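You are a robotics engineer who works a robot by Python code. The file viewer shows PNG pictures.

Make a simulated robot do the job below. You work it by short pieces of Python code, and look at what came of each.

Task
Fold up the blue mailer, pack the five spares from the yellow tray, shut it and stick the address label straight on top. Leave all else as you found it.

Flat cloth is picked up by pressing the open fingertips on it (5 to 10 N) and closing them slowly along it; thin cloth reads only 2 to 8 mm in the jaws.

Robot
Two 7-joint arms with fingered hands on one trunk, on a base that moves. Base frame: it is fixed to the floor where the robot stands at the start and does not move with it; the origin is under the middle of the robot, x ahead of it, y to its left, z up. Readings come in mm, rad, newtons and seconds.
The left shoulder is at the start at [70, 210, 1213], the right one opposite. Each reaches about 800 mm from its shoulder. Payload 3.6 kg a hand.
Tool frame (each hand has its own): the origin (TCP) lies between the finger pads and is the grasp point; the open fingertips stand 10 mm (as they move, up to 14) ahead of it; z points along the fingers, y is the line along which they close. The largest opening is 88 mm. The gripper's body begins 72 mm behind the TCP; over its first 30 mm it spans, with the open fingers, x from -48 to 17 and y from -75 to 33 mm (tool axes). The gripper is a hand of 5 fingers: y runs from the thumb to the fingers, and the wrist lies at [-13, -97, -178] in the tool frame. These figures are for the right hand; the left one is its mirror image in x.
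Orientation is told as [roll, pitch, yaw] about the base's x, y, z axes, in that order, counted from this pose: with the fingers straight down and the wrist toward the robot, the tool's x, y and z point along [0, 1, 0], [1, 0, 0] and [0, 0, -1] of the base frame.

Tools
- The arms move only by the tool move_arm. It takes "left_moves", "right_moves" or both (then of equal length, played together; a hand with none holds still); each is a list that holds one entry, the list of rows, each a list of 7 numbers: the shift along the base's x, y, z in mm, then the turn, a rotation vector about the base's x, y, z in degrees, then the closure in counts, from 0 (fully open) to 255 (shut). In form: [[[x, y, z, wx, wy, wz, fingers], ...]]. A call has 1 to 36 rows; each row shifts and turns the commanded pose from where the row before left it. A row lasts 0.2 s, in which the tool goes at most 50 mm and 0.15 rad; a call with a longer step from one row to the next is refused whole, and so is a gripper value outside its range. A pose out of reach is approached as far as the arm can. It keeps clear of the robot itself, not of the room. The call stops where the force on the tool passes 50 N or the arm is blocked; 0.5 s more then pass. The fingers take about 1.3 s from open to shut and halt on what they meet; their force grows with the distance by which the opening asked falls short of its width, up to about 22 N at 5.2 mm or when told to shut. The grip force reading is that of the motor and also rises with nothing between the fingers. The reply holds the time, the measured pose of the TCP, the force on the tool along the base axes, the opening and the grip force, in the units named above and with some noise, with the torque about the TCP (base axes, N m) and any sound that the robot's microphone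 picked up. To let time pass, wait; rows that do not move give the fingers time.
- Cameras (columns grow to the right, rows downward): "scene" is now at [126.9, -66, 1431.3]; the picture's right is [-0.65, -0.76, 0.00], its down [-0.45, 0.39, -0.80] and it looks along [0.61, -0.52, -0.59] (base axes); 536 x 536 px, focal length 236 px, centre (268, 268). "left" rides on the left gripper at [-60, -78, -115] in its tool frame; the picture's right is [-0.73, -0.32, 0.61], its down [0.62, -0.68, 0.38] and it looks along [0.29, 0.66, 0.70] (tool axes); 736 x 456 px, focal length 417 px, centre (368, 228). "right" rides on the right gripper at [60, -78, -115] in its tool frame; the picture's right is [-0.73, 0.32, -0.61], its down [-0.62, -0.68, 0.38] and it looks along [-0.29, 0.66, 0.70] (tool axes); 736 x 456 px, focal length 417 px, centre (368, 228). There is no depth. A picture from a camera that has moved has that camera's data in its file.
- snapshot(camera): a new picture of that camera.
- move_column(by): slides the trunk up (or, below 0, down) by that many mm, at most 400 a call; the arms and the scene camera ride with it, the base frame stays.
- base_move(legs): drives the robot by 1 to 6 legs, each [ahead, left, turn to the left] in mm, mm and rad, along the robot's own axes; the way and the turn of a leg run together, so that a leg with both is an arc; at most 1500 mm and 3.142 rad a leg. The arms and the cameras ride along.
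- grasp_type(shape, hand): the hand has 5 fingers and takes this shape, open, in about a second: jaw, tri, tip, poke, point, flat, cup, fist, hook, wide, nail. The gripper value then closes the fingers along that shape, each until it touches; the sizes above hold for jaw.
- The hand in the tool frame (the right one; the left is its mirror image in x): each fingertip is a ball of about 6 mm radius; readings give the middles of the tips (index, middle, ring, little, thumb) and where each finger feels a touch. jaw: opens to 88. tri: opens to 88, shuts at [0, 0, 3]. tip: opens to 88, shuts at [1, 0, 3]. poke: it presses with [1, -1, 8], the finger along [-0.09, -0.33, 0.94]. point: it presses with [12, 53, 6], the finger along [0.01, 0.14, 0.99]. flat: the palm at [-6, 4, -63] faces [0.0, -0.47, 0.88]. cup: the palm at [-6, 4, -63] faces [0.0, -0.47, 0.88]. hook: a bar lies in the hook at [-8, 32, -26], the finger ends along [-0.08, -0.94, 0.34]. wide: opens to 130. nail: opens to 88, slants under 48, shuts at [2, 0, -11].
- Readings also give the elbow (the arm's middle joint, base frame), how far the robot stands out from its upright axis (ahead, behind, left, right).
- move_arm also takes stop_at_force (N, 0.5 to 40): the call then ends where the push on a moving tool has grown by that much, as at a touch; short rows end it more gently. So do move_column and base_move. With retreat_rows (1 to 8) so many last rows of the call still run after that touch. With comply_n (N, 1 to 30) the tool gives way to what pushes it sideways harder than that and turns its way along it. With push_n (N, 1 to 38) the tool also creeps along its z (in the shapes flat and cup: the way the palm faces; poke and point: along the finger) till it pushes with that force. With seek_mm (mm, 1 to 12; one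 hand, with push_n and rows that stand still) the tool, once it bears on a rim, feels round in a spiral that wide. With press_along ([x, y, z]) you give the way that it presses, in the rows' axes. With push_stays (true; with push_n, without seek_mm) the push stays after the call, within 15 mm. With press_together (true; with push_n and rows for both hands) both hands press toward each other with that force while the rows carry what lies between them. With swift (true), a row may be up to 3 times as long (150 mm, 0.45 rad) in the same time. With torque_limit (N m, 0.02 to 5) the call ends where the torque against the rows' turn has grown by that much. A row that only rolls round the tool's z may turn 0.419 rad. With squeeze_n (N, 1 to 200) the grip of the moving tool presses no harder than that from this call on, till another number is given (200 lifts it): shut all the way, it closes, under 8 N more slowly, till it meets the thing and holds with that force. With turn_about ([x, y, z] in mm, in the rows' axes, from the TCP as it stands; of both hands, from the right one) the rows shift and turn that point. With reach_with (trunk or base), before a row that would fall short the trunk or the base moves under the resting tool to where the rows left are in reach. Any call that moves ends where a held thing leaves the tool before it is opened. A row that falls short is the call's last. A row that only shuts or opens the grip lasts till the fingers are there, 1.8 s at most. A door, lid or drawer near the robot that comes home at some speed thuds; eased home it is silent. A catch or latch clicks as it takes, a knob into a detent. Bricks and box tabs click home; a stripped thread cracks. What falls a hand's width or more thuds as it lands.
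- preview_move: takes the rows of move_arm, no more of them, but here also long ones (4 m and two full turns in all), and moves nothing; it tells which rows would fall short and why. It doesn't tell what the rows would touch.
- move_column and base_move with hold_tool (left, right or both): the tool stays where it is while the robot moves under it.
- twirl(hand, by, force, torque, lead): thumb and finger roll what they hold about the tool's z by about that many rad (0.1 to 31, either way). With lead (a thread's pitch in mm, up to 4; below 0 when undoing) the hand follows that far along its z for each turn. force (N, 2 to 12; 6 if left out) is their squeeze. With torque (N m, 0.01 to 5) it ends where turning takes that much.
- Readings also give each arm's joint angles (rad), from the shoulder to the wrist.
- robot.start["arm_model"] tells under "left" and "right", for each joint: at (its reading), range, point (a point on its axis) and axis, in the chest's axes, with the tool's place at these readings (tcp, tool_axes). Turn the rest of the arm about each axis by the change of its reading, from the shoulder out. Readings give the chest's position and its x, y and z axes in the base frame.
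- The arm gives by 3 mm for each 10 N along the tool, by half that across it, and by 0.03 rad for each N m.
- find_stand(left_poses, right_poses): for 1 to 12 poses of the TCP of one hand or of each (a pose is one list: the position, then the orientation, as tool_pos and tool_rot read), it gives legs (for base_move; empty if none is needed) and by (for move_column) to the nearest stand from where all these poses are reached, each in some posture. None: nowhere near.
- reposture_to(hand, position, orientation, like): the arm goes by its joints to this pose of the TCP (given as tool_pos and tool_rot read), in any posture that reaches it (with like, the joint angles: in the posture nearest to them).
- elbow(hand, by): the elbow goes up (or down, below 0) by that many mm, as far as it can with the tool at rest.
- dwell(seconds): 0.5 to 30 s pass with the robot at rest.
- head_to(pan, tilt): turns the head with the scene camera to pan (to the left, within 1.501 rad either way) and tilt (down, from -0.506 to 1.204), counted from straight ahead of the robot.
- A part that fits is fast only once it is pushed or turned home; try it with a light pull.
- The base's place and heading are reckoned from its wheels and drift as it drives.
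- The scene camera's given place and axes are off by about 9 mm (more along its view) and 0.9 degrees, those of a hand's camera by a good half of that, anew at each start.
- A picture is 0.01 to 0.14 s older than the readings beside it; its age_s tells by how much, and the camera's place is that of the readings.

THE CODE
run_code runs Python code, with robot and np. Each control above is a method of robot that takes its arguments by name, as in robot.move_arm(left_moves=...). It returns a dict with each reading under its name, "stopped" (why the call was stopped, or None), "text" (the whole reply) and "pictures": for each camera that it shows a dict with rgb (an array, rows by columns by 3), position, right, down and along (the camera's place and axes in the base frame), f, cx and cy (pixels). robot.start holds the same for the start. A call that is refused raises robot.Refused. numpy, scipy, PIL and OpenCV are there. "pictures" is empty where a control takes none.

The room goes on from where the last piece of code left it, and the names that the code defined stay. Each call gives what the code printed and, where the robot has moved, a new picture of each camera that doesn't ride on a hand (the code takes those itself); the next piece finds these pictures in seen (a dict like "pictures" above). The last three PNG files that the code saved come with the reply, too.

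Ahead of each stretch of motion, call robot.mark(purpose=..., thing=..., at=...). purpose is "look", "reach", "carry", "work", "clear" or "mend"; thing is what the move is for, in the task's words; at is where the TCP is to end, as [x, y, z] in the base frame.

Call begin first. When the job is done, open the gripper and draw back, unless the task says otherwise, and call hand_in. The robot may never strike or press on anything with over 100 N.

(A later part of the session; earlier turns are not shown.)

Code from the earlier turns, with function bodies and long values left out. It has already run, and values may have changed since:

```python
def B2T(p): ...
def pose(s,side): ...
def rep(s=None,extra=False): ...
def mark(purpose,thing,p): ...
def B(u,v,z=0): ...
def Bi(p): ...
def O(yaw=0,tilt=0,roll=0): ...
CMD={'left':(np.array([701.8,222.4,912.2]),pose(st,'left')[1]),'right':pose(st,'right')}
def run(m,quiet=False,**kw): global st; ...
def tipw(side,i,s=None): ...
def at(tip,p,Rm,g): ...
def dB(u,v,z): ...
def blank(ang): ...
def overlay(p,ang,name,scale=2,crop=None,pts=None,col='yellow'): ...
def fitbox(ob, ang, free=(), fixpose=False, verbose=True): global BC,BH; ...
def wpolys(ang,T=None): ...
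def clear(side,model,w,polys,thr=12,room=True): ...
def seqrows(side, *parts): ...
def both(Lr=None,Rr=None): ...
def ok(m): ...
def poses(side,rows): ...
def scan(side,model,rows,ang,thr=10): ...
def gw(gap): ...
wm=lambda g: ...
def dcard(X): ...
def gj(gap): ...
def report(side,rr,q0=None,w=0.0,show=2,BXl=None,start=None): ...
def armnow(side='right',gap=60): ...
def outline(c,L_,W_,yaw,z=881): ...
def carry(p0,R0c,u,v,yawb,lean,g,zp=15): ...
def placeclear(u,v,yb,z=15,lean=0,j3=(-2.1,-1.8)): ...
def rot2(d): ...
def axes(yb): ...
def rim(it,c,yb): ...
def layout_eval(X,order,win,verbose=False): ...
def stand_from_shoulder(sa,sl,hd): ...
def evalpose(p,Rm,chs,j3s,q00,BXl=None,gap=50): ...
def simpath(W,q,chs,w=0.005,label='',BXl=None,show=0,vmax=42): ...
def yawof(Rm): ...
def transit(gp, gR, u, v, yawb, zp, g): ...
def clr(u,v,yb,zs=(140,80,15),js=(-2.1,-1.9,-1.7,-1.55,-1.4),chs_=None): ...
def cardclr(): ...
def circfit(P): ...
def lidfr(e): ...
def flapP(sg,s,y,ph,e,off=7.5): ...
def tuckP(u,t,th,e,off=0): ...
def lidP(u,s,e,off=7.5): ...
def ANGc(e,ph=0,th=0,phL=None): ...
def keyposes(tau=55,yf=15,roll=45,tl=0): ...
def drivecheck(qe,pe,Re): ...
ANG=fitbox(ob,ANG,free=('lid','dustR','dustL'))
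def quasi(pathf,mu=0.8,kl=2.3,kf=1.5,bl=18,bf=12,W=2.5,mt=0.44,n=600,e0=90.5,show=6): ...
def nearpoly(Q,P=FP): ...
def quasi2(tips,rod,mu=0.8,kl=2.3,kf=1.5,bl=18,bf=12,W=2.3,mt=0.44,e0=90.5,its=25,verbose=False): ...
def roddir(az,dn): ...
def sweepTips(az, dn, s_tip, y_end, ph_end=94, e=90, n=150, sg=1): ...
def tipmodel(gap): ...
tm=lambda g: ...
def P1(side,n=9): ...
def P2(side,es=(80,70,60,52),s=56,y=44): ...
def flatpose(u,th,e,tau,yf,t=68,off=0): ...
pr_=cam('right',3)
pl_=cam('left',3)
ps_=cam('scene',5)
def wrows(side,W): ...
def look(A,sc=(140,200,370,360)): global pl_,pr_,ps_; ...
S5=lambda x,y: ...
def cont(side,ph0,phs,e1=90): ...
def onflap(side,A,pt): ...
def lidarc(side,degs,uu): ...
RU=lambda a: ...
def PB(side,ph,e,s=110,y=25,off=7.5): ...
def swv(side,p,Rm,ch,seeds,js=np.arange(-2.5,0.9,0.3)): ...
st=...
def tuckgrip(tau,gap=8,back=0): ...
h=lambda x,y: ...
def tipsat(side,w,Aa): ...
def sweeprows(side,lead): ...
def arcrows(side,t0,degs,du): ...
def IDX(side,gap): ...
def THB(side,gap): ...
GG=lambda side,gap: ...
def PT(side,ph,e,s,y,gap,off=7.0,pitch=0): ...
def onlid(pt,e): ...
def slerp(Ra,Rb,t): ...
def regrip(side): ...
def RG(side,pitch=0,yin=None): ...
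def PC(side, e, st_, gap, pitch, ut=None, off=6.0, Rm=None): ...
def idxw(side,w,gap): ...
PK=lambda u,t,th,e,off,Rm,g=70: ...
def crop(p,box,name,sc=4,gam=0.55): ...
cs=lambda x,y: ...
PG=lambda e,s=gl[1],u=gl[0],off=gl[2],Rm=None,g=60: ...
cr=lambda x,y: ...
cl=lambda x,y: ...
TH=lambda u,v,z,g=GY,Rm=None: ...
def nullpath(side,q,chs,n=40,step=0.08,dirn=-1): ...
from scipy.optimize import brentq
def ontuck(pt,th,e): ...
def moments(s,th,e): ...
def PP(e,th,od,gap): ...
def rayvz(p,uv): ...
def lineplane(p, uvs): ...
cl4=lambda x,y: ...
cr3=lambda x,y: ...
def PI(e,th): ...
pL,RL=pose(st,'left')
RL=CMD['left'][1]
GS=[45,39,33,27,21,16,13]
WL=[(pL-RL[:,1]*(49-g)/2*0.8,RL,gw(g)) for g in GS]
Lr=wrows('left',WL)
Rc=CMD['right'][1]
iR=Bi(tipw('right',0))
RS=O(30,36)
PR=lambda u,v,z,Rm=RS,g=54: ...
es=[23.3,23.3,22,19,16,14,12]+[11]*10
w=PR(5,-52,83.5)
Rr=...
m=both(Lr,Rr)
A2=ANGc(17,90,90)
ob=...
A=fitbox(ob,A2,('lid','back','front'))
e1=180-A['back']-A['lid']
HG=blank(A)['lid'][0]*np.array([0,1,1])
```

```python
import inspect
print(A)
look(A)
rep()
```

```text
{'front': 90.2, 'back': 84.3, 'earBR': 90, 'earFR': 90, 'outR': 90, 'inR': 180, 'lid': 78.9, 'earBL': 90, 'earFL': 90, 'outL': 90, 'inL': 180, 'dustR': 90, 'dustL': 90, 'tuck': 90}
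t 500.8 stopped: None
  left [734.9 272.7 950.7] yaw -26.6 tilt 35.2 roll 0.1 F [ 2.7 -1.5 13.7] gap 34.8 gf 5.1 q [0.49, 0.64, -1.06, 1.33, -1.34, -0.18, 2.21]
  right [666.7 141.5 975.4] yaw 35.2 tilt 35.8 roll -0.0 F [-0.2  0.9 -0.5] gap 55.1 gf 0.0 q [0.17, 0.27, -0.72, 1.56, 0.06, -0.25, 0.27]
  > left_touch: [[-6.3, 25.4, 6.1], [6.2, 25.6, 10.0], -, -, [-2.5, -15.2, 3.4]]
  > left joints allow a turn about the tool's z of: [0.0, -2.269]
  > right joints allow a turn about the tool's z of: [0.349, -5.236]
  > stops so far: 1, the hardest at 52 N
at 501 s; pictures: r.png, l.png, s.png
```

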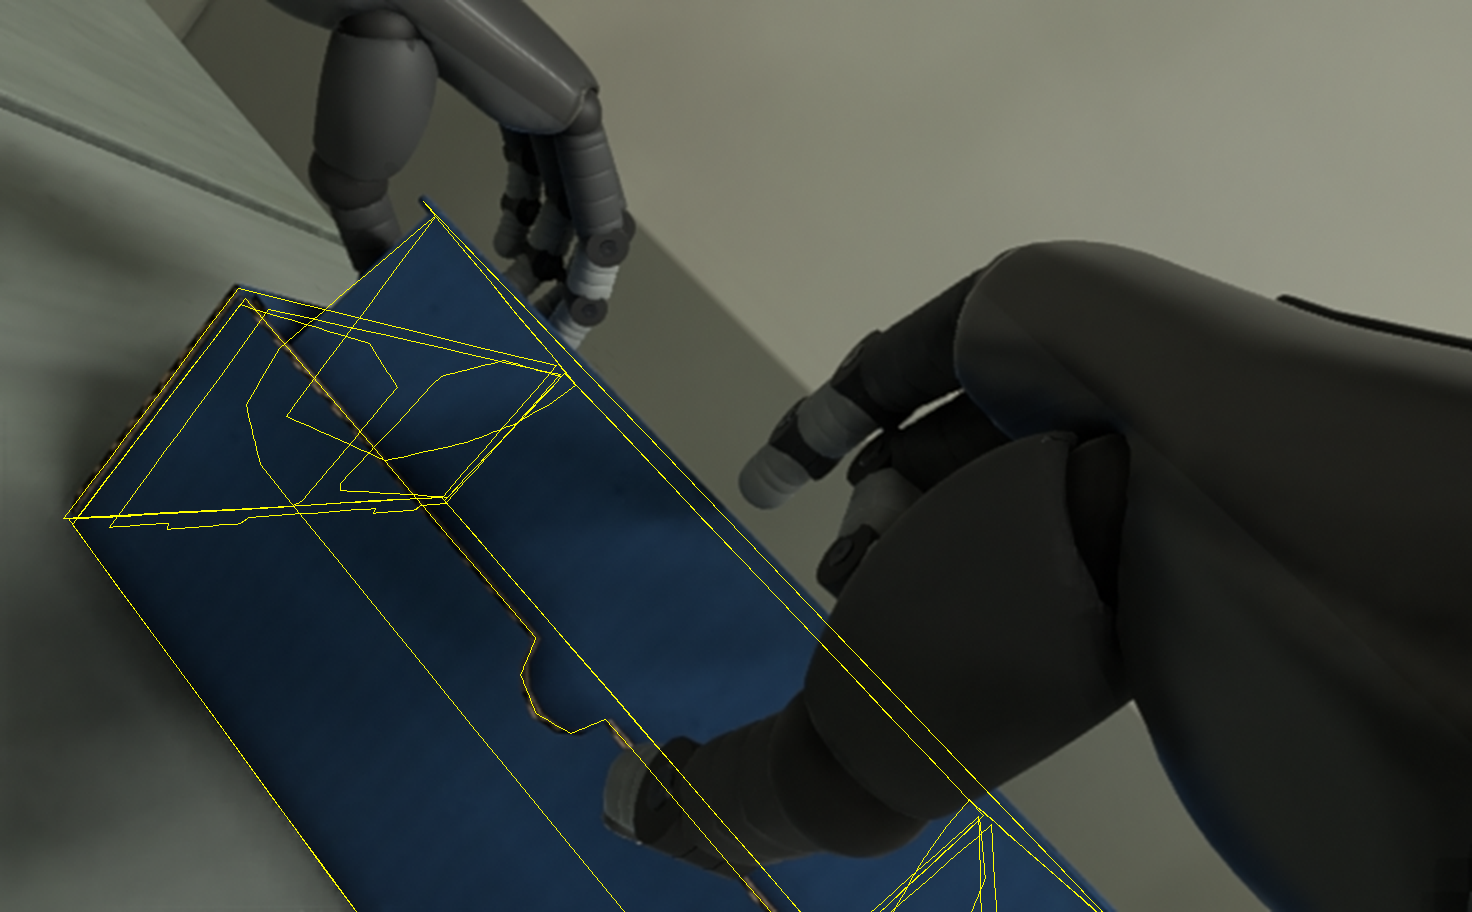

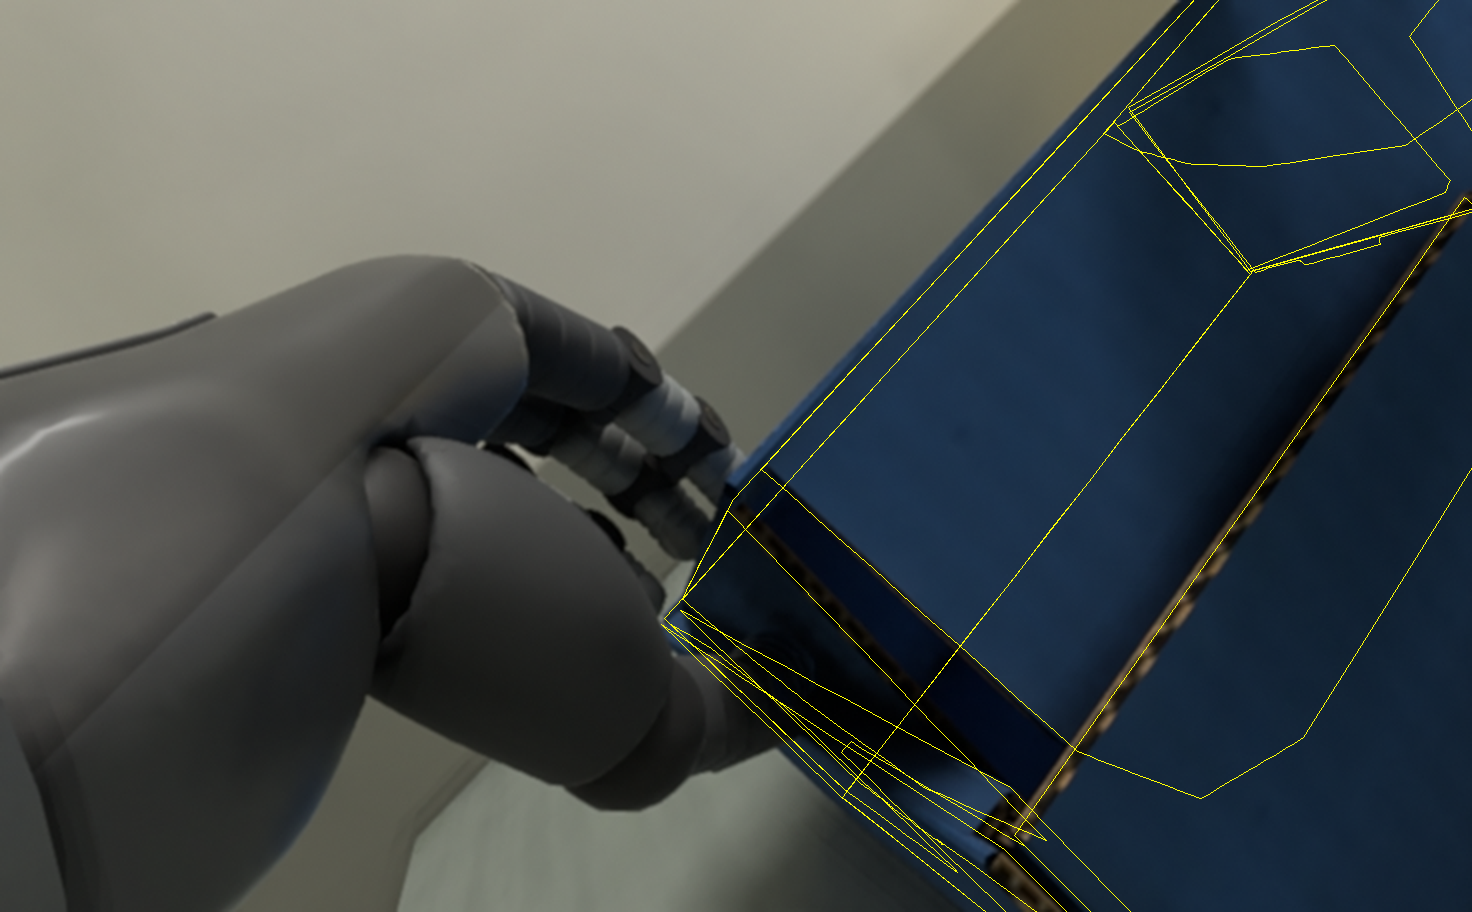

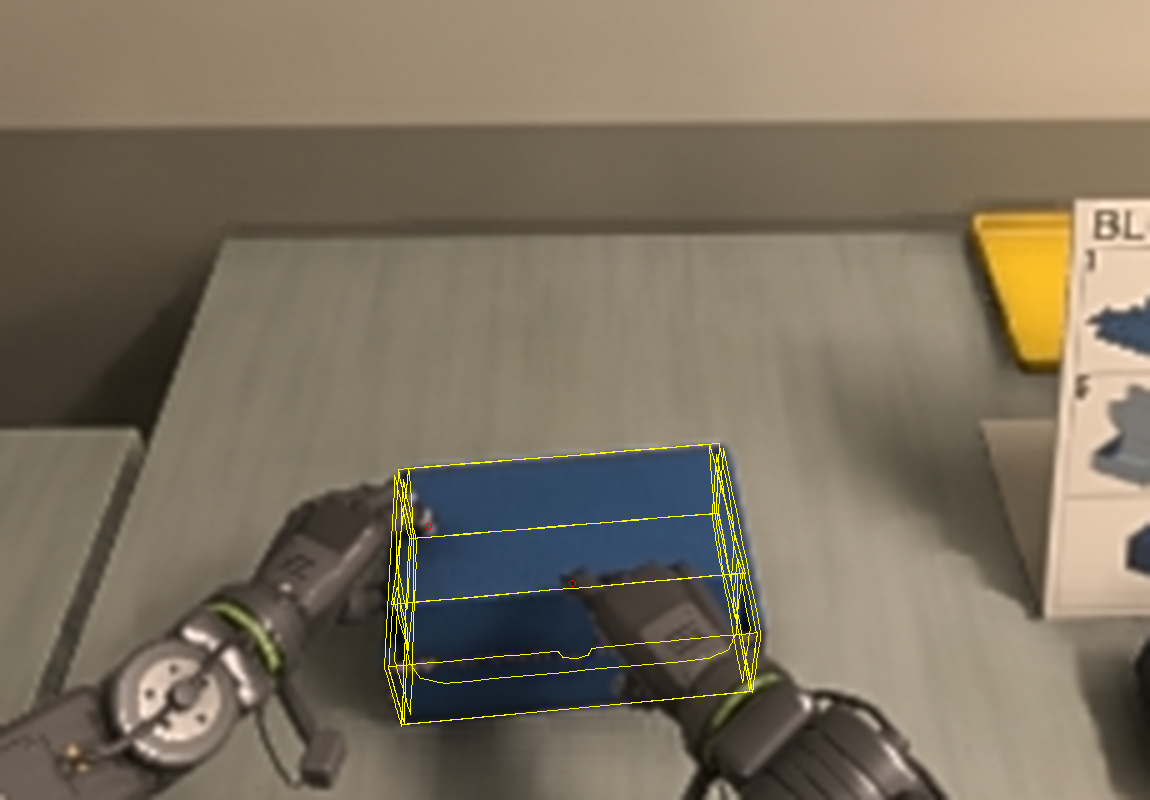

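```python
for k in ['left','right']: CMD[k]=pose(st,k)
RS2=O(26,42)
gR=58
PI=lambda s,e,u=3,Rm=RS2,g=gR,off=7.5: at(IDX('right',g),B(*lidP(u,s,e,off)),Rm,gj(g))
w1=PI(137,19.5,Rm=slerp(RS,RS2,0.7) if False else RS2); w2=PI(136,15.5)
Rr=seqrows('right',([w1,w2],dict(n=4)))
pL,RL=CMD['left']
Lr=seqrows('left',3,([(pL+dB(-2,0,5),RL,gw(44)),(pL+dB(-28,-5,32),RL,gw(60))],dict(n=5)))
Ac=dict(A)
scan('right',tm,Rr,Ac,thr=6)
print(Bi(w1[0]),Bi(w2[0]))
for e in [15.5,10,5,0,-2]:
    w=PI(136,e); A_=dict(A); A_['lid']=180-e-A['back']; A_['tuck']=85
    print(e,np.round(Bi(w[0])),'thumb',np.round(Bi(w[0]+w[1]@THB('right',gR))),clear('right',tm(w[2]),w,wpolys(A_),8)[:5])
scan('left',wm,Lr,Ac,thr=3)
print(np.round(Lr,1))
```

```text
r 3 [ 15. -70.  99.] [(-1, 'tip1', 'lid')]
[ 14.5 -67.5 107.8] [ 14.5 -69.9  98.6]
15.5 [ 15. -70.  99.] thumb [ 25. -92.  72.] [(3, 'tip1', 'lid')]
10 [ 15. -74.  86.] thumb [ 25. -96.  60.] [(3, 'tip1', 'lid')]
5 [ 15. -76.  74.] thumb [ 25. -98.  48.] [(2, 'tip1', 'lid')]
0 [ 15. -77.  63.] thumb [ 25. -99.  36.] [(2, 'tip1', 'lid'), (3, 'c2b', 'front'), (8, 'c3b', 'front')]
-2 [ 15. -77.  58.] thumb [ 25. -99.  32.] [(-1, 'c2b', 'front'), (2, 'tip1', 'lid'), (3, 'c3b', 'front')]
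l 0 [-109.   -9.   91.] [(-5, 'tip2', 'dustL'), (-3, 'tip2', 'lid'), (-2, 'th', 'dustL'), (-1, 'th', 'inL'), (-1, 'tip1', 'lid')]
l 1 [-109.   -9.   91.] [(-5, 'tip2', 'dustL'), (-3, 'tip2', 'lid'), (-2, 'th', 'dustL'), (-1, 'th', 'inL'), (-1, 'tip1', 'lid')]
l 2 [-109.   -9.   91.] [(-5, 'tip2', 'dustL'), (-3, 'tip2', 'lid'), (-2, 'th', 'dustL'), (-1, 'th', 'inL'), (-1, 'tip1', 'lid')]
l 3 [-111.   -9.   96.] [(-2, 'th', 'outL')]
[[  0.    0.    0.    0.    0.    0.  229.5]
 [  0.    0.    0.    0.    0.    0.  229.5]
 [  0.    0.    0.    0.    0.    0.  229.5]
 [  0.7   2.1   5.5  -0.   -0.    0.  168.2]
 [  1.2   5.5   8.8   0.    0.    0.  159.3]
 [  0.9   7.1   8.1   0.    0.    0.  150.3]
 [  0.7   8.9   7.    0.    0.    0.  141.3]
 [  0.3   4.6   2.7   0.    0.    0.  137.3]]
at 501 s; pictures: none, as the robot has not moved
```

```python
for yaw,tilt in [(30,36),(20,36),(10,36),(30,32),(20,40),(10,42),(10,48)]:
  for s_ in [136,140]:
    Rm=O(yaw,tilt); out=[]
    for e in [15.5,0,-2]:
        w=PI(s_,e,Rm=Rm); A_=dict(A); A_['lid']=180-e-A['back']; A_['tuck']=85
        out.append([c for c in clear('right',tm(w[2]),w,wpolys(A_),9) if c[1]!='tip1'][:2])
    print(yaw,tilt,s_,out)
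```

```text
30 36 136 [[(8, 'c2b', 'lid'), (8, 'c2b', 'tuck')], [(6, 'c2b', 'front')], [(2, 'c2b', 'front'), (7, 'c3b', 'front')]]
30 36 140 [[], [(8, 'c2b', 'front')], [(3, 'c2b', 'front'), (7, 'c3b', 'front')]]
20 36 136 [[], [(7, 'c2b', 'front')], [(3, 'c2b', 'front'), (8, 'c3b', 'front')]]
20 36 140 [[], [], [(6, 'c2b', 'front')]]
10 36 136 [[], [(9, 'c2b', 'front')], [(5, 'c2b', 'front')]]
10 36 140 [[], [], [(8, 'c2b', 'front')]]
30 32 136 [[], [(9, 'c2b', 'front')], [(4, 'c2b', 'front')]]
30 32 140 [[], [], [(5, 'c2b', 'front')]]
20 40 136 [[], [(5, 'c2b', 'front')], [(2, 'c2b', 'front'), (6, 'c3b', 'front')]]
20 40 140 [[], [(8, 'c2b', 'front')], [(5, 'c2b', 'front'), (9, 'c3b', 'front')]]
10 42 136 [[], [(6, 'c2b', 'front')], [(4, 'c2b', 'front')]]
10 42 140 [[], [], [(7, 'c2b', 'front')]]
10 48 136 [[(8, 'th', 'tuck')], [(4, 'c2b', 'front')], [(2, 'c2b', 'front'), (8, 'c3b', 'front')]]
10 48 140 [[], [(8, 'c2b', 'front')], [(6, 'c2b', 'front')]]
at 501 s; pictures: none, as the robot has not moved
```

```python
RS2=O(20,38)
PI=lambda s,e,u=3,Rm=RS2,g=gR,off=7.5: at(IDX('right',g),B(*lidP(u,s,e,off)),Rm,gj(g))
w1=PI(139,19.5); w2=PI(138,15.5)
Rr=seqrows('right',([w1,w2],dict(n=4)))
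scan('right',tm,Rr,Ac,thr=6)
mark('work','lid of the blue mailer',PI(138,0)[0])
run(both(Lr,Rr))
print(Bi(tipw('right',0)),Bi(tipw('right',4)))
A=dict(A); A['lid']=180-15.5-A['back']
look(A)
```

```text
r 3 [ 12. -74. 101.] [(-1, 'tip1', 'lid'), (6, 'tip1', 'tuck')]
  cmd-meas left [-0.4  0.5  2.9]
  cmd-meas right [-1.9 -0.6  0.6]
t 503.0 stopped: None
  left [727.5 299.6 979.8] yaw -26.7 tilt 34.7 roll -0.1 F [-0.4  0.9  0.1] gap 59.2 gf 0.0 q [0.53, 0.79, -1.14, 1.47, -1.1, -0.21, 2.07]
  right [683.8 146.4 960.5] yaw 25.4 tilt 38.3 roll 0.2 F [ 0.6 -0.3  3. ] gap 59.3 gf 0.1 q [0.06, 0.03, -0.49, 1.45, -0.17, -0.17, 0.22]
  > right_touch: [[0.1, 32.6, 5.6], -, -, -, -]
  > left joints allow a turn about the tool's z of: [0.0, -1.745]
  > right joints allow a turn about the tool's z of: [0.175, -5.236]
  > stops so far: 1, the hardest at 52 N
[  1.9 -43.5 120.4] [ 20.4 -97.6  76.6]
at 503 s; pictures: scene, r.png, l.png, s.png
```

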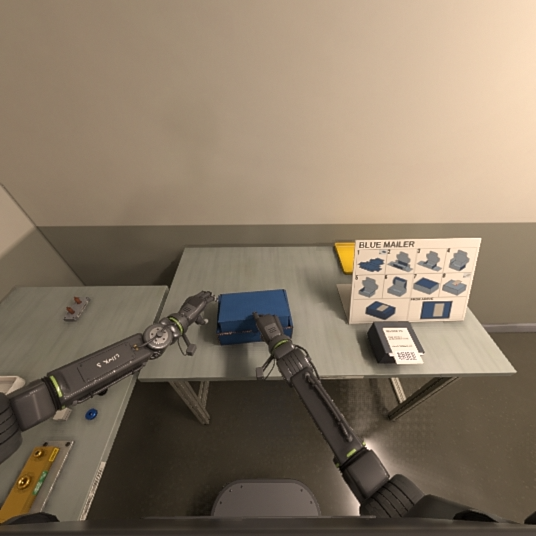

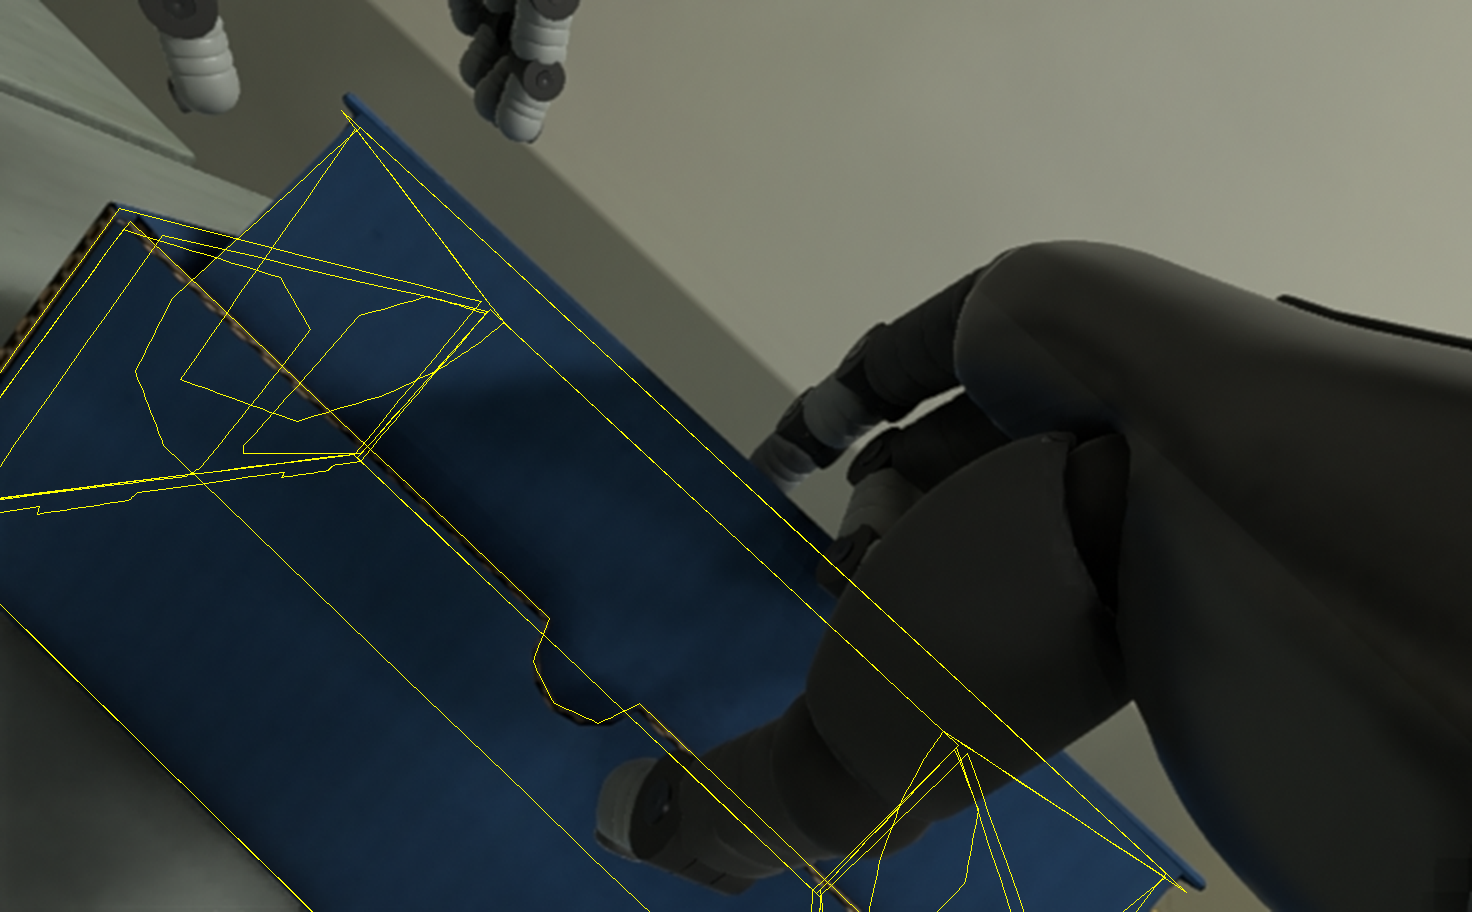

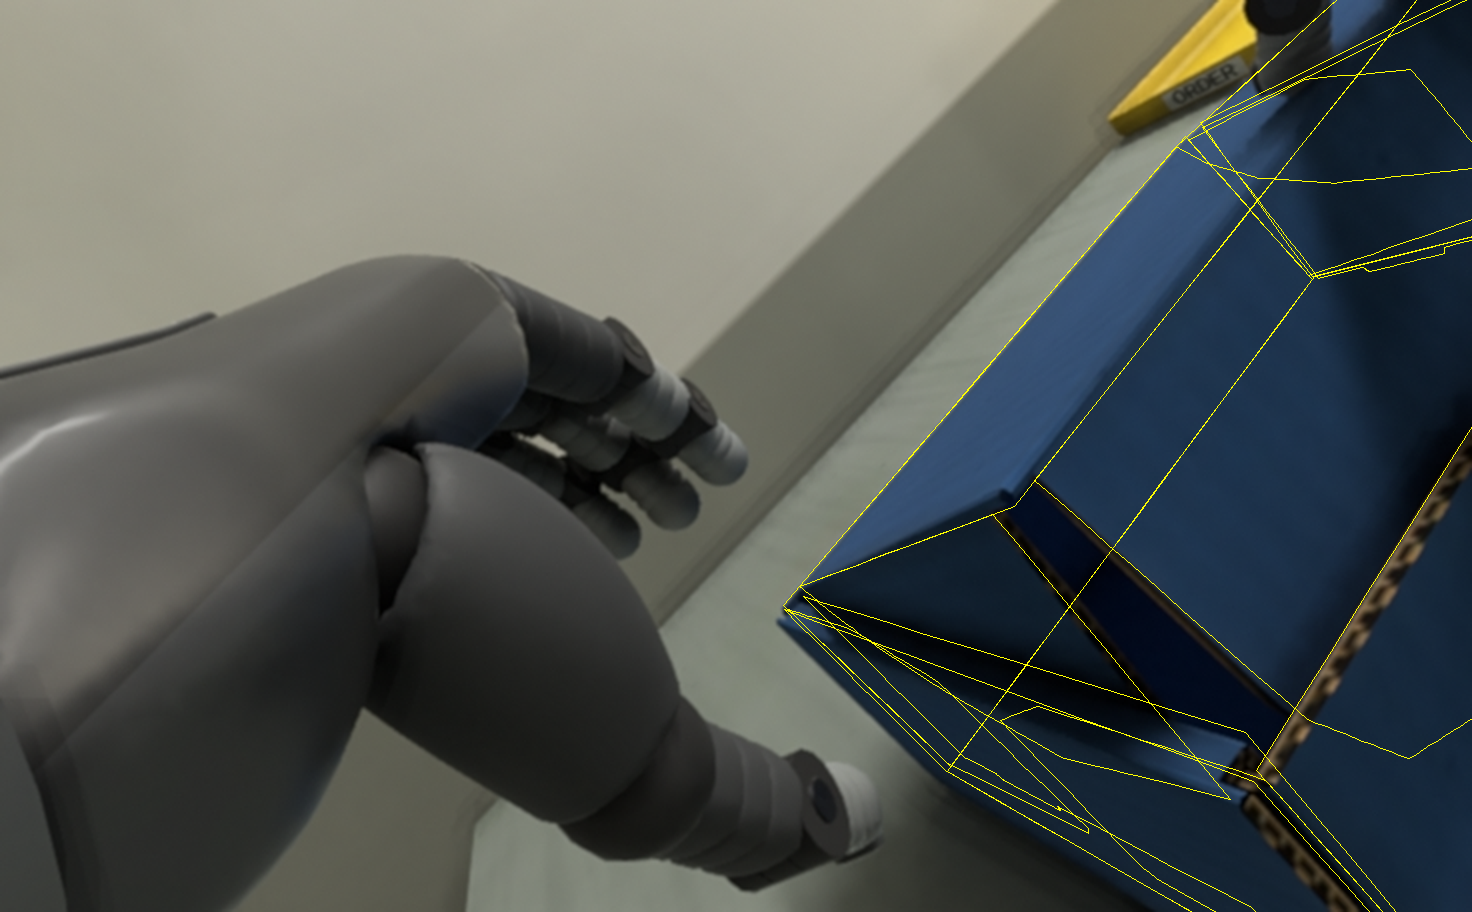

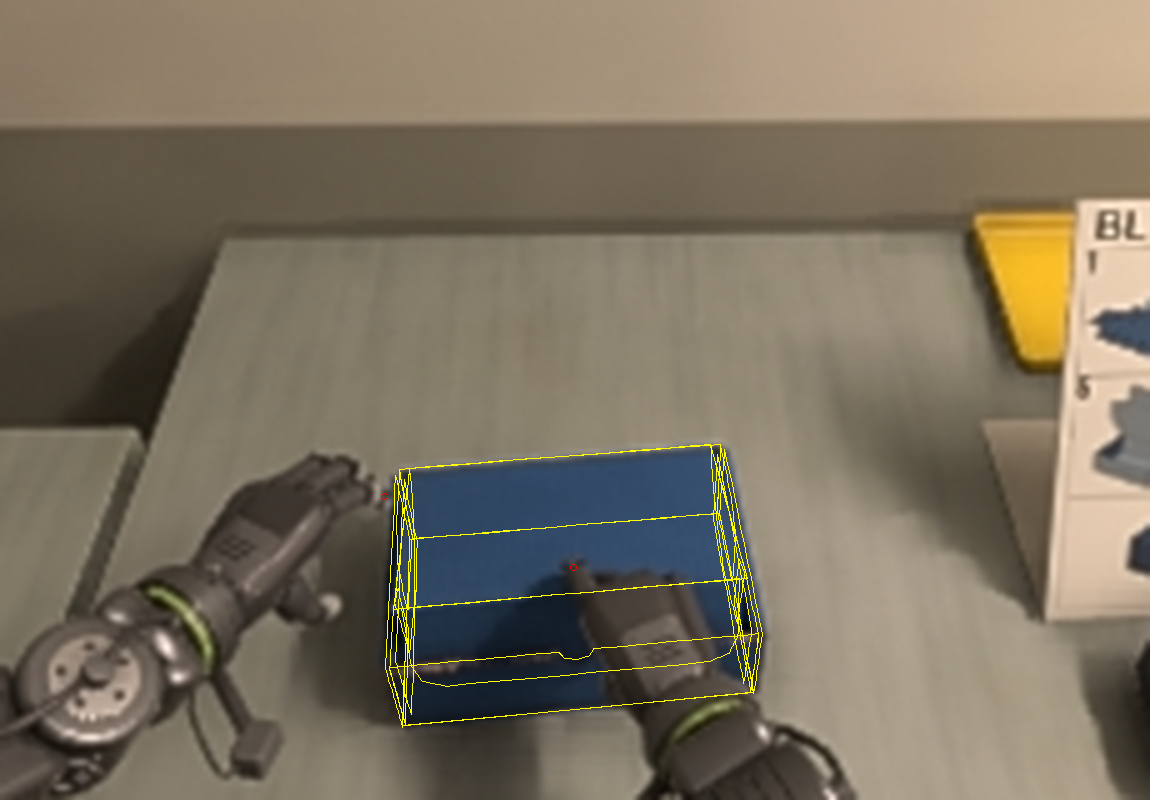

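```python
CMD['right']=pose(st,'right')
Rr=seqrows('right',([PI(136,10,u=2),PI(137,5,u=2),PI(137,-0.3,u=2)],dict(n=8)))
run(both(None,Rr),stop_at_force=10)
print(Bi(tipw('right',0)),Bi(tipw('right',4)))
ti=Bi(tipw('right',0)); e_=np.degrees(np.arctan2(ti[2]-7.5-HG[2],HG[1]-ti[1])); print(e_)
A=dict(A); A['lid']=180-e_-A['back']; A['tuck']=84
look(A)
```

```text
cmd-meas right [ 1.  -0.3 -1.5]
t 505.3 stopped: None
  left [727.1 299.6 979.9] yaw -26.7 tilt 34.7 roll -0.2 F [-0.8  0.2  0.1] gap 59.3 gf 0.0 q [0.53, 0.79, -1.14, 1.47, -1.1, -0.21, 2.07]
  right [674.7 146.5 925.2] yaw 25.6 tilt 37.8 roll -0.2 F [-1.2 -0.8  1.5] gap 60.5 gf 0.1 q [0.04, -0.01, -0.46, 1.32, -0.19, -0.06, 0.21]
  > right_touch: [[0.3, 32.0, 6.7], -, -, -, -]
  > right joints allow a turn about the tool's z of: [0.175, -5.236]
  > stops so far: 1, the hardest at 52 N
[  1.2 -54.3  82.8] [  19.6 -106.8   41.5]
-0.13009000482746091
at 505 s; pictures: scene, r.png, l.png, s.png
```

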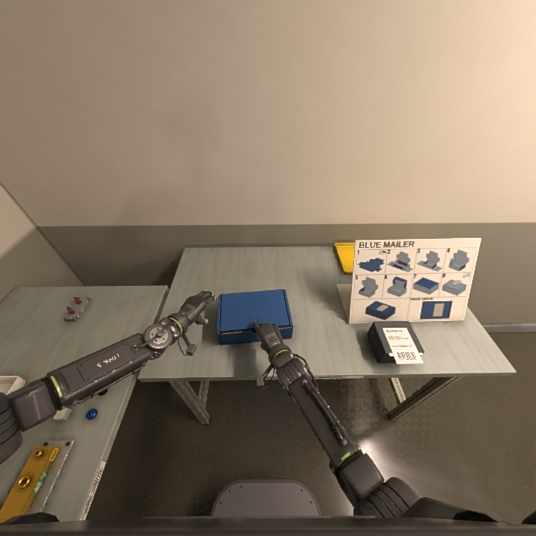

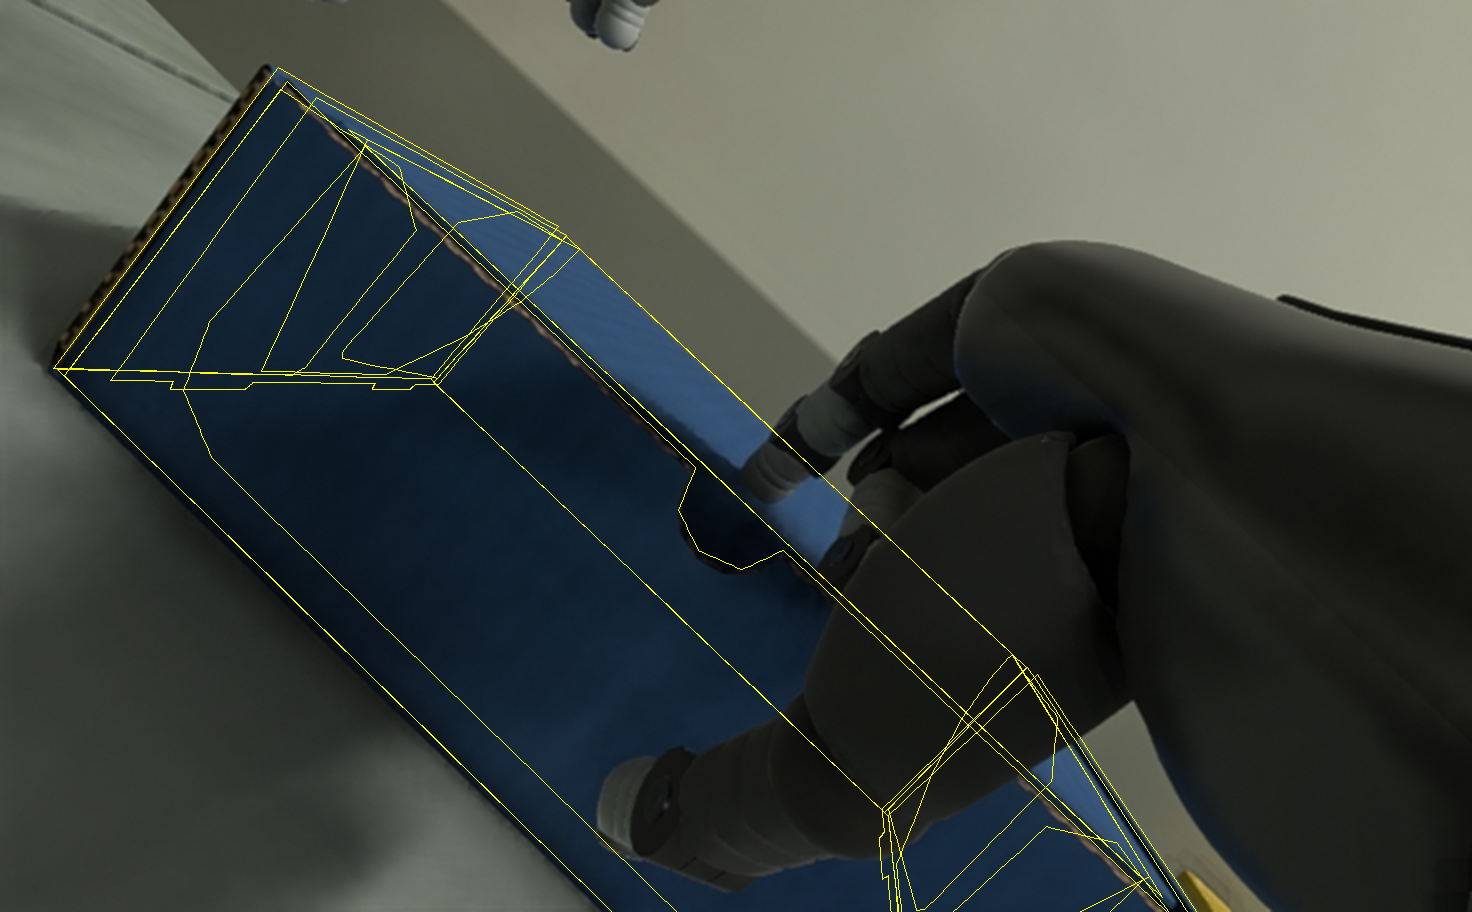

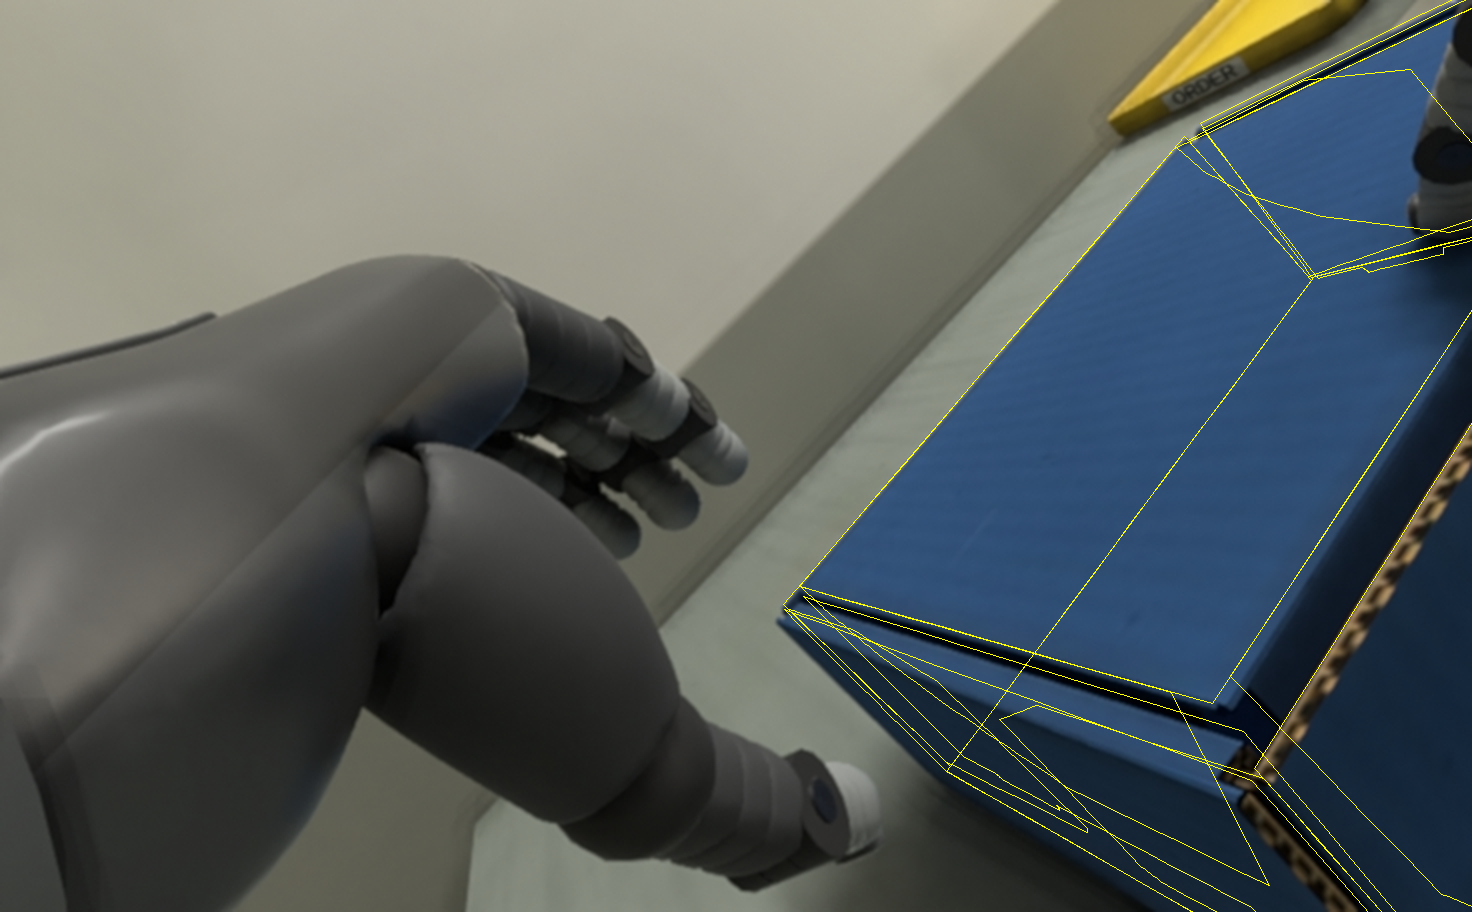

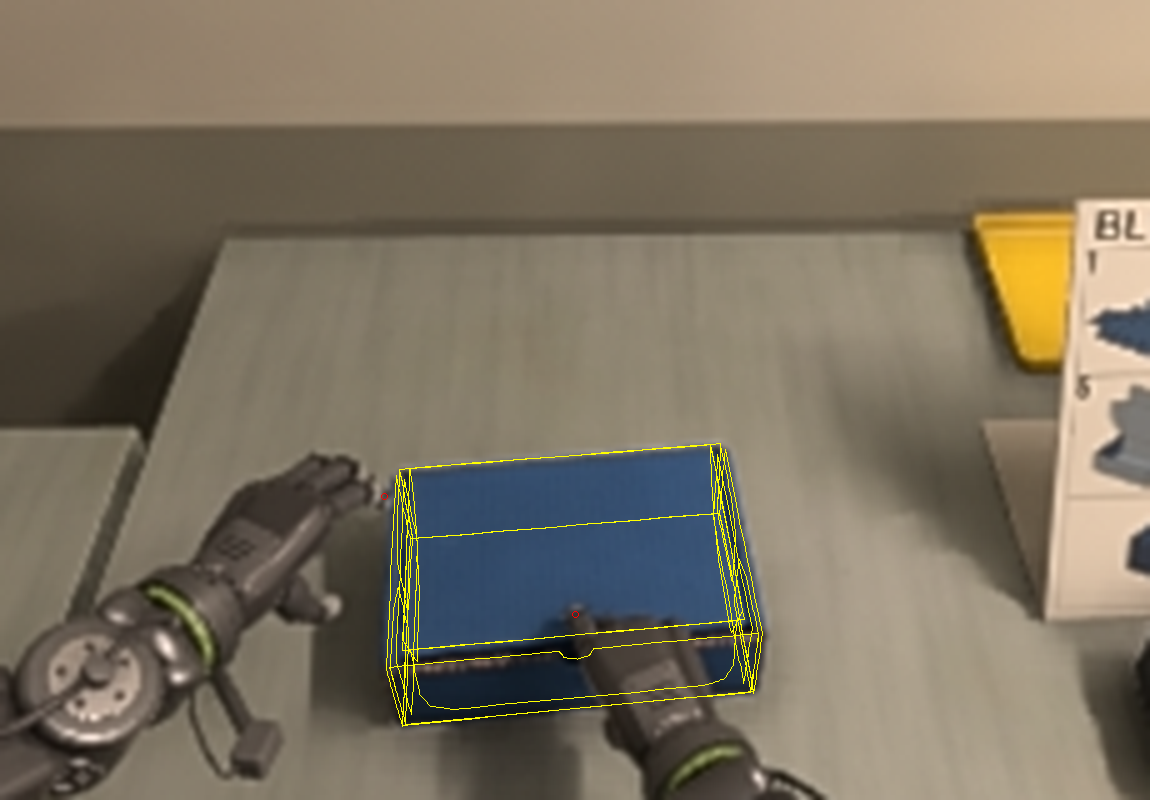

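```python
crop(pl_,(360,20,736,456),'a.png',3,0.6)
crop(ps_,(205,280,305,355),'b.png',10,0.7)
crop(pr_,(0,0,400,300),'c.png',3,0.55)
```

```text
at 505 s; pictures: a.png, b.png, c.png
```

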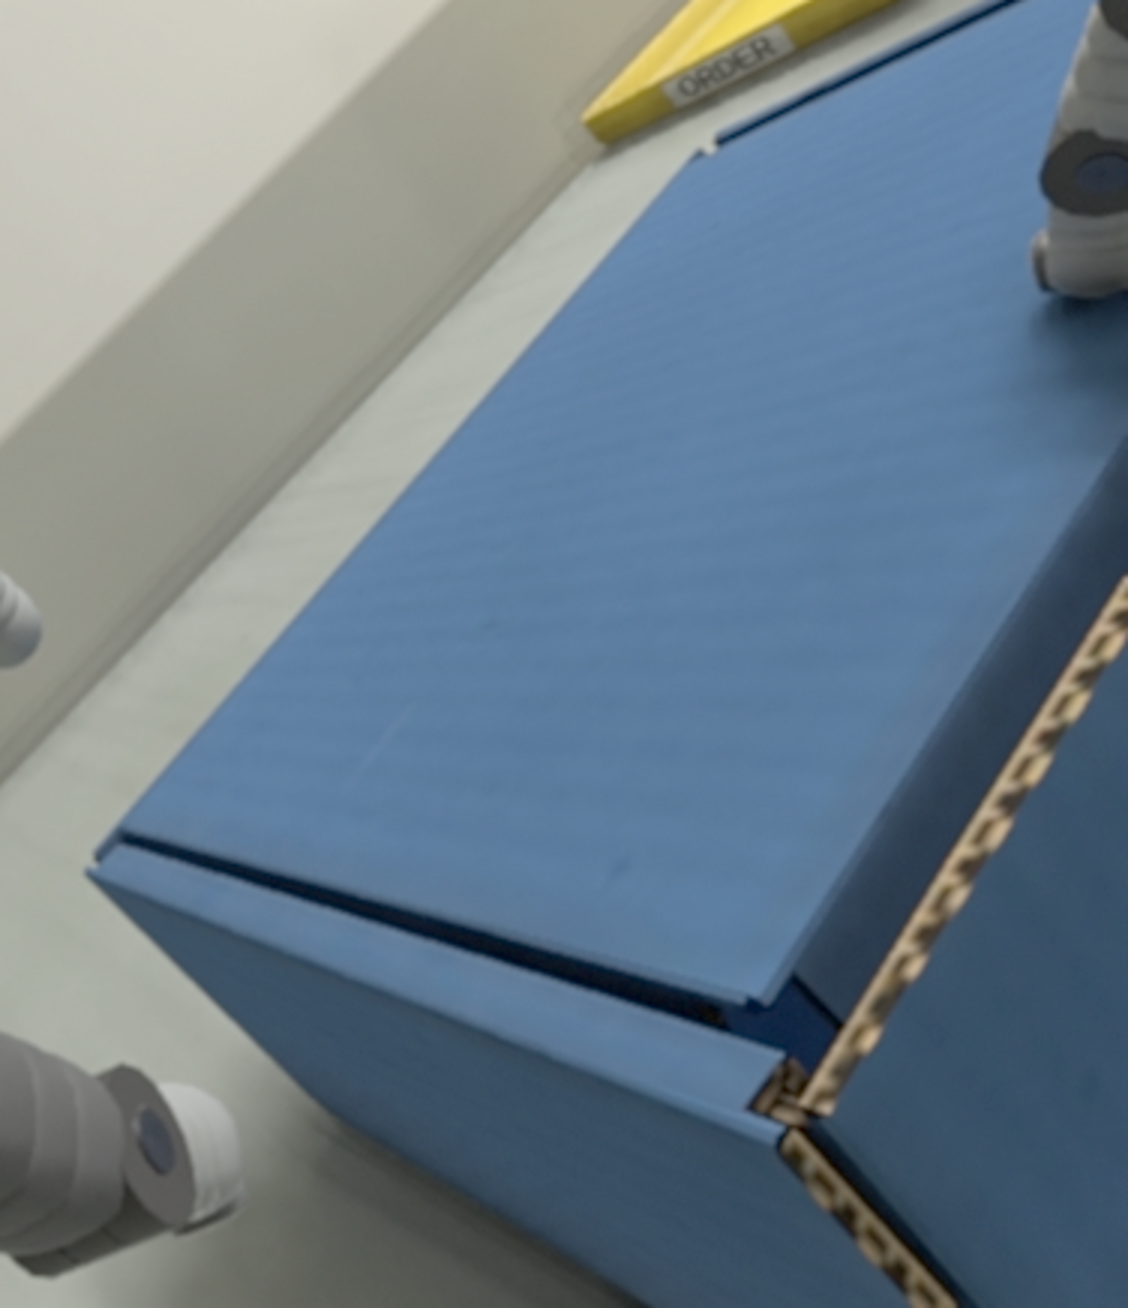

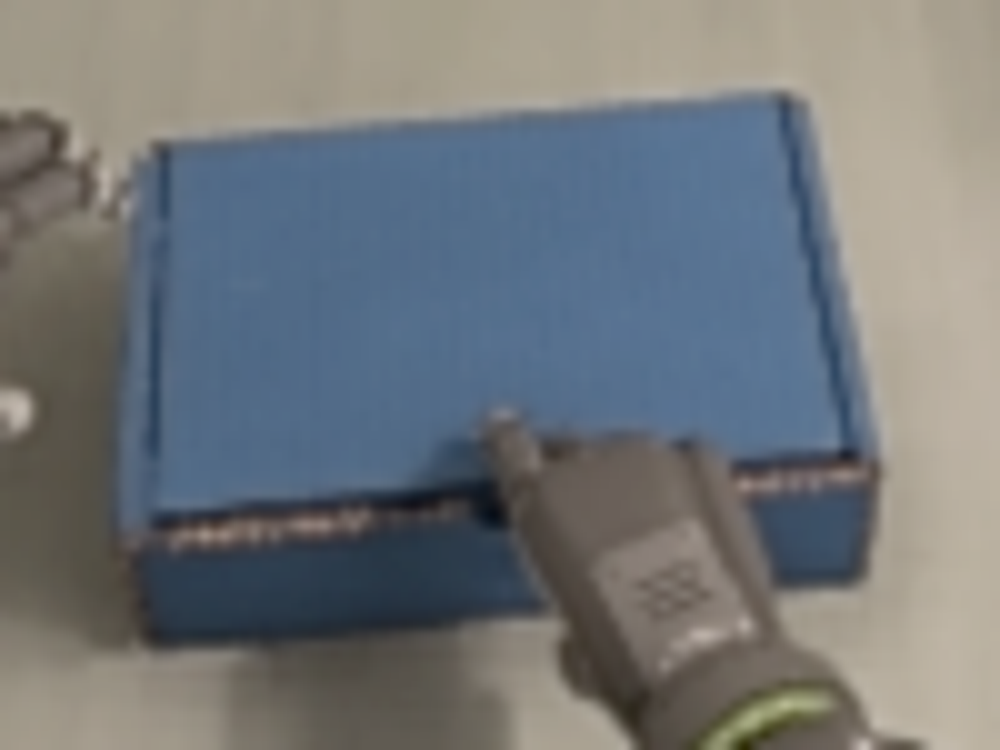

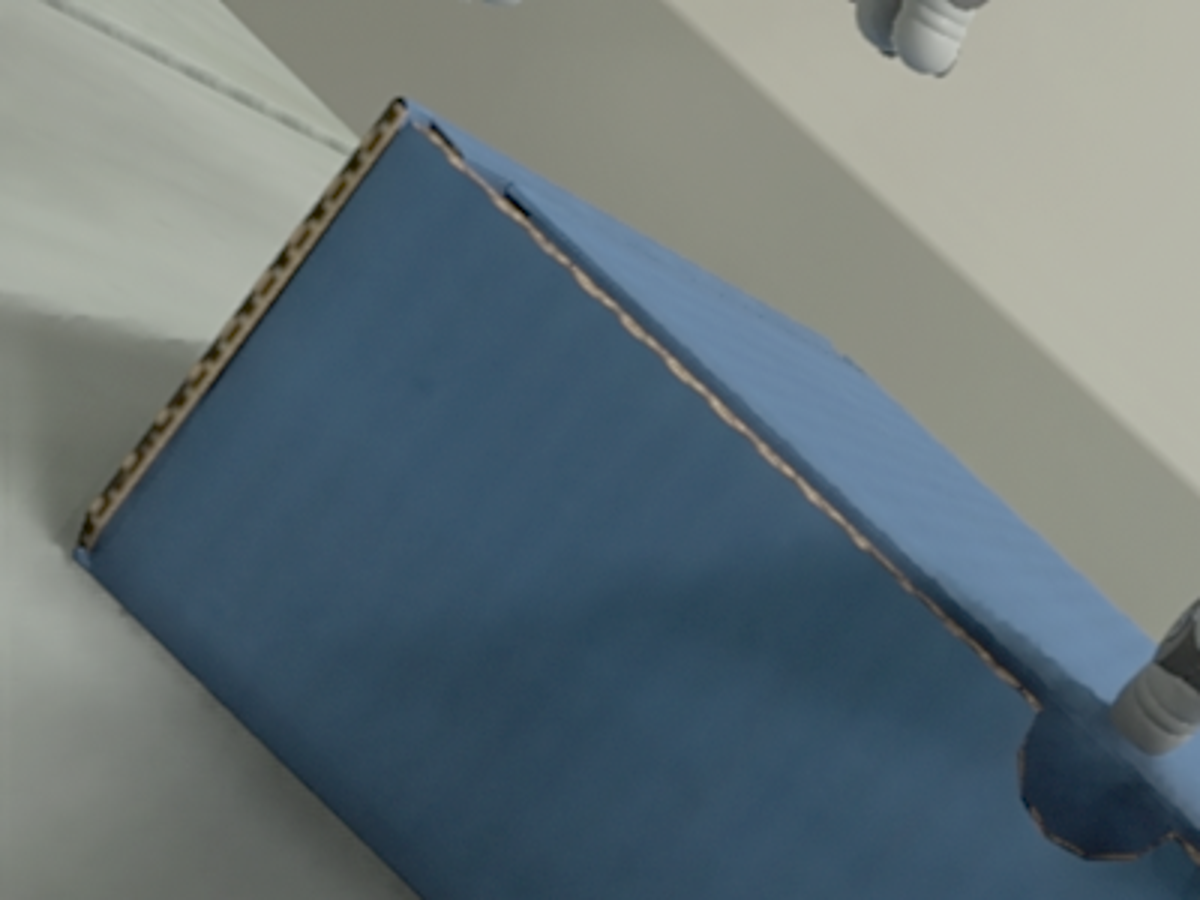

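```python
A_=dict(A); A_['lid']=180+1.5-A['back']
pol=wpolys(A_)
for yaw,tilt in [(20,38),(30,38),(30,30),(20,30),(35,25),(20,45),(35,45)]:
    Rm=O(yaw,tilt)
    for vi in [-54.3,-61.5]:
        # gap at which the thumb touches the front wall
        for g in np.arange(60,5,-1.):
            w=at(IDX('right',g),B(1.2,vi,79),Rm,gj(g)); th=Bi(w[0]+Rm@THB('right',g))
            if th[1]>-84.5: break
        print(yaw,tilt,vi,'gap',g,'thumb',np.round(th),[c for c in clear('right',tm(w[2]),w,pol,9) if c[1] not in('tip1',)][:4])
```

```text
20 38 -54.3 gap 29.0 thumb [ 12. -84.  54.] [(2, 'th', 'front')]
20 38 -61.5 gap 19.0 thumb [  9. -84.  60.] [(2, 'th', 'front')]
30 38 -54.3 gap 32.0 thumb [ 18. -84.  52.] [(2, 'th', 'front')]
30 38 -61.5 gap 21.0 thumb [ 14. -84.  59.] [(2, 'th', 'front')]
30 30 -54.3 gap 28.0 thumb [ 18. -84.  59.] [(2, 'th', 'front')]
30 30 -61.5 gap 18.0 thumb [ 14. -84.  64.] [(2, 'th', 'front')]
20 30 -54.3 gap 25.0 thumb [ 12. -84.  60.] [(2, 'th', 'front')]
20 30 -61.5 gap 16.0 thumb [  9. -84.  65.] [(2, 'th', 'front')]
35 25 -54.3 gap 28.0 thumb [ 21. -84.  62.] [(2, 'th', 'front')]
35 25 -61.5 gap 19.0 thumb [ 17. -84.  66.] [(2, 'th', 'front')]
20 45 -54.3 gap 33.0 thumb [ 11. -84.  47.] [(2, 'th', 'front'), (5, 'c2b', 'front')]
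20 45 -61.5 gap 23.0 thumb [  9. -84.  54.] [(3, 'th', 'front')]
35 45 -54.3 gap 40.0 thumb [ 22. -84.  42.] [(2, 'th', 'front'), (3, 'c2b', 'front'), (8, 'c3b', 'front')]
35 45 -61.5 gap 27.0 thumb [ 16. -84.  51.] [(2, 'th', 'front'), (8, 'c2b', 'front')]
at 505 s; pictures: none, as the robot has not moved
```

```python
CMD['right']=pose(st,'right')
PX=lambda v,z,g,Rm=RS2,u=1.2: at(IDX('right',g),B(u,v,z),Rm,gj(g))
Rr=seqrows('right',([PX(-54.3,82,32)],dict(n=6)),([PX(-54.3,74,32)],dict(n=4,ease=False)))
mark('work','lid of the blue mailer',PX(-54.3,78,32)[0])
run(both(None,Rr),stop_at_force=7,squeeze_n=14)
print(Bi(tipw('right',0)),Bi(tipw('right',4)))
look(A); crop(pl_,(360,20,736,456),'l.png',3,0.6)
```

```text
cmd-meas right [ 0.1  0.7 -2.2]
t 508.2 stopped: stopped in row 10 (right hand): the force on the tool changed by as much as was asked; the commanded pose now lies on the row's line, as far along as the tool got
  left [727.2 299.9 979.9] yaw -26.5 tilt 34.8 roll -0.2 F [ 0.4 -0.8  0. ] gap 59.3 gf 0.1 q [0.53, 0.79, -1.14, 1.47, -1.1, -0.21, 2.07]
  right [684.  150.6 925.5] yaw 25.8 tilt 38.5 roll -0.2 F [0.6 0.2 3.8] gap 33.6 gf 0.1 q [0.08, -0.02, -0.46, 1.28, -0.19, -0.04, 0.2]
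  > right_touch: [[1.0, 21.8, 7.6], -, -, -, -]
  > right joints allow a turn about the tool's z of: [0.0, -5.236]
  > stops so far: 1, the hardest at 52 N
  > stopped in row 10 (right hand): the force on the tool changed by as much as was asked; the commanded pose now lies on the row's line, as far along as the tool got
[  0.9 -53.6  77.4] [ 14.  -87.7  49.3]
at 508 s; pictures: scene, r.png, s.png, l.png
```

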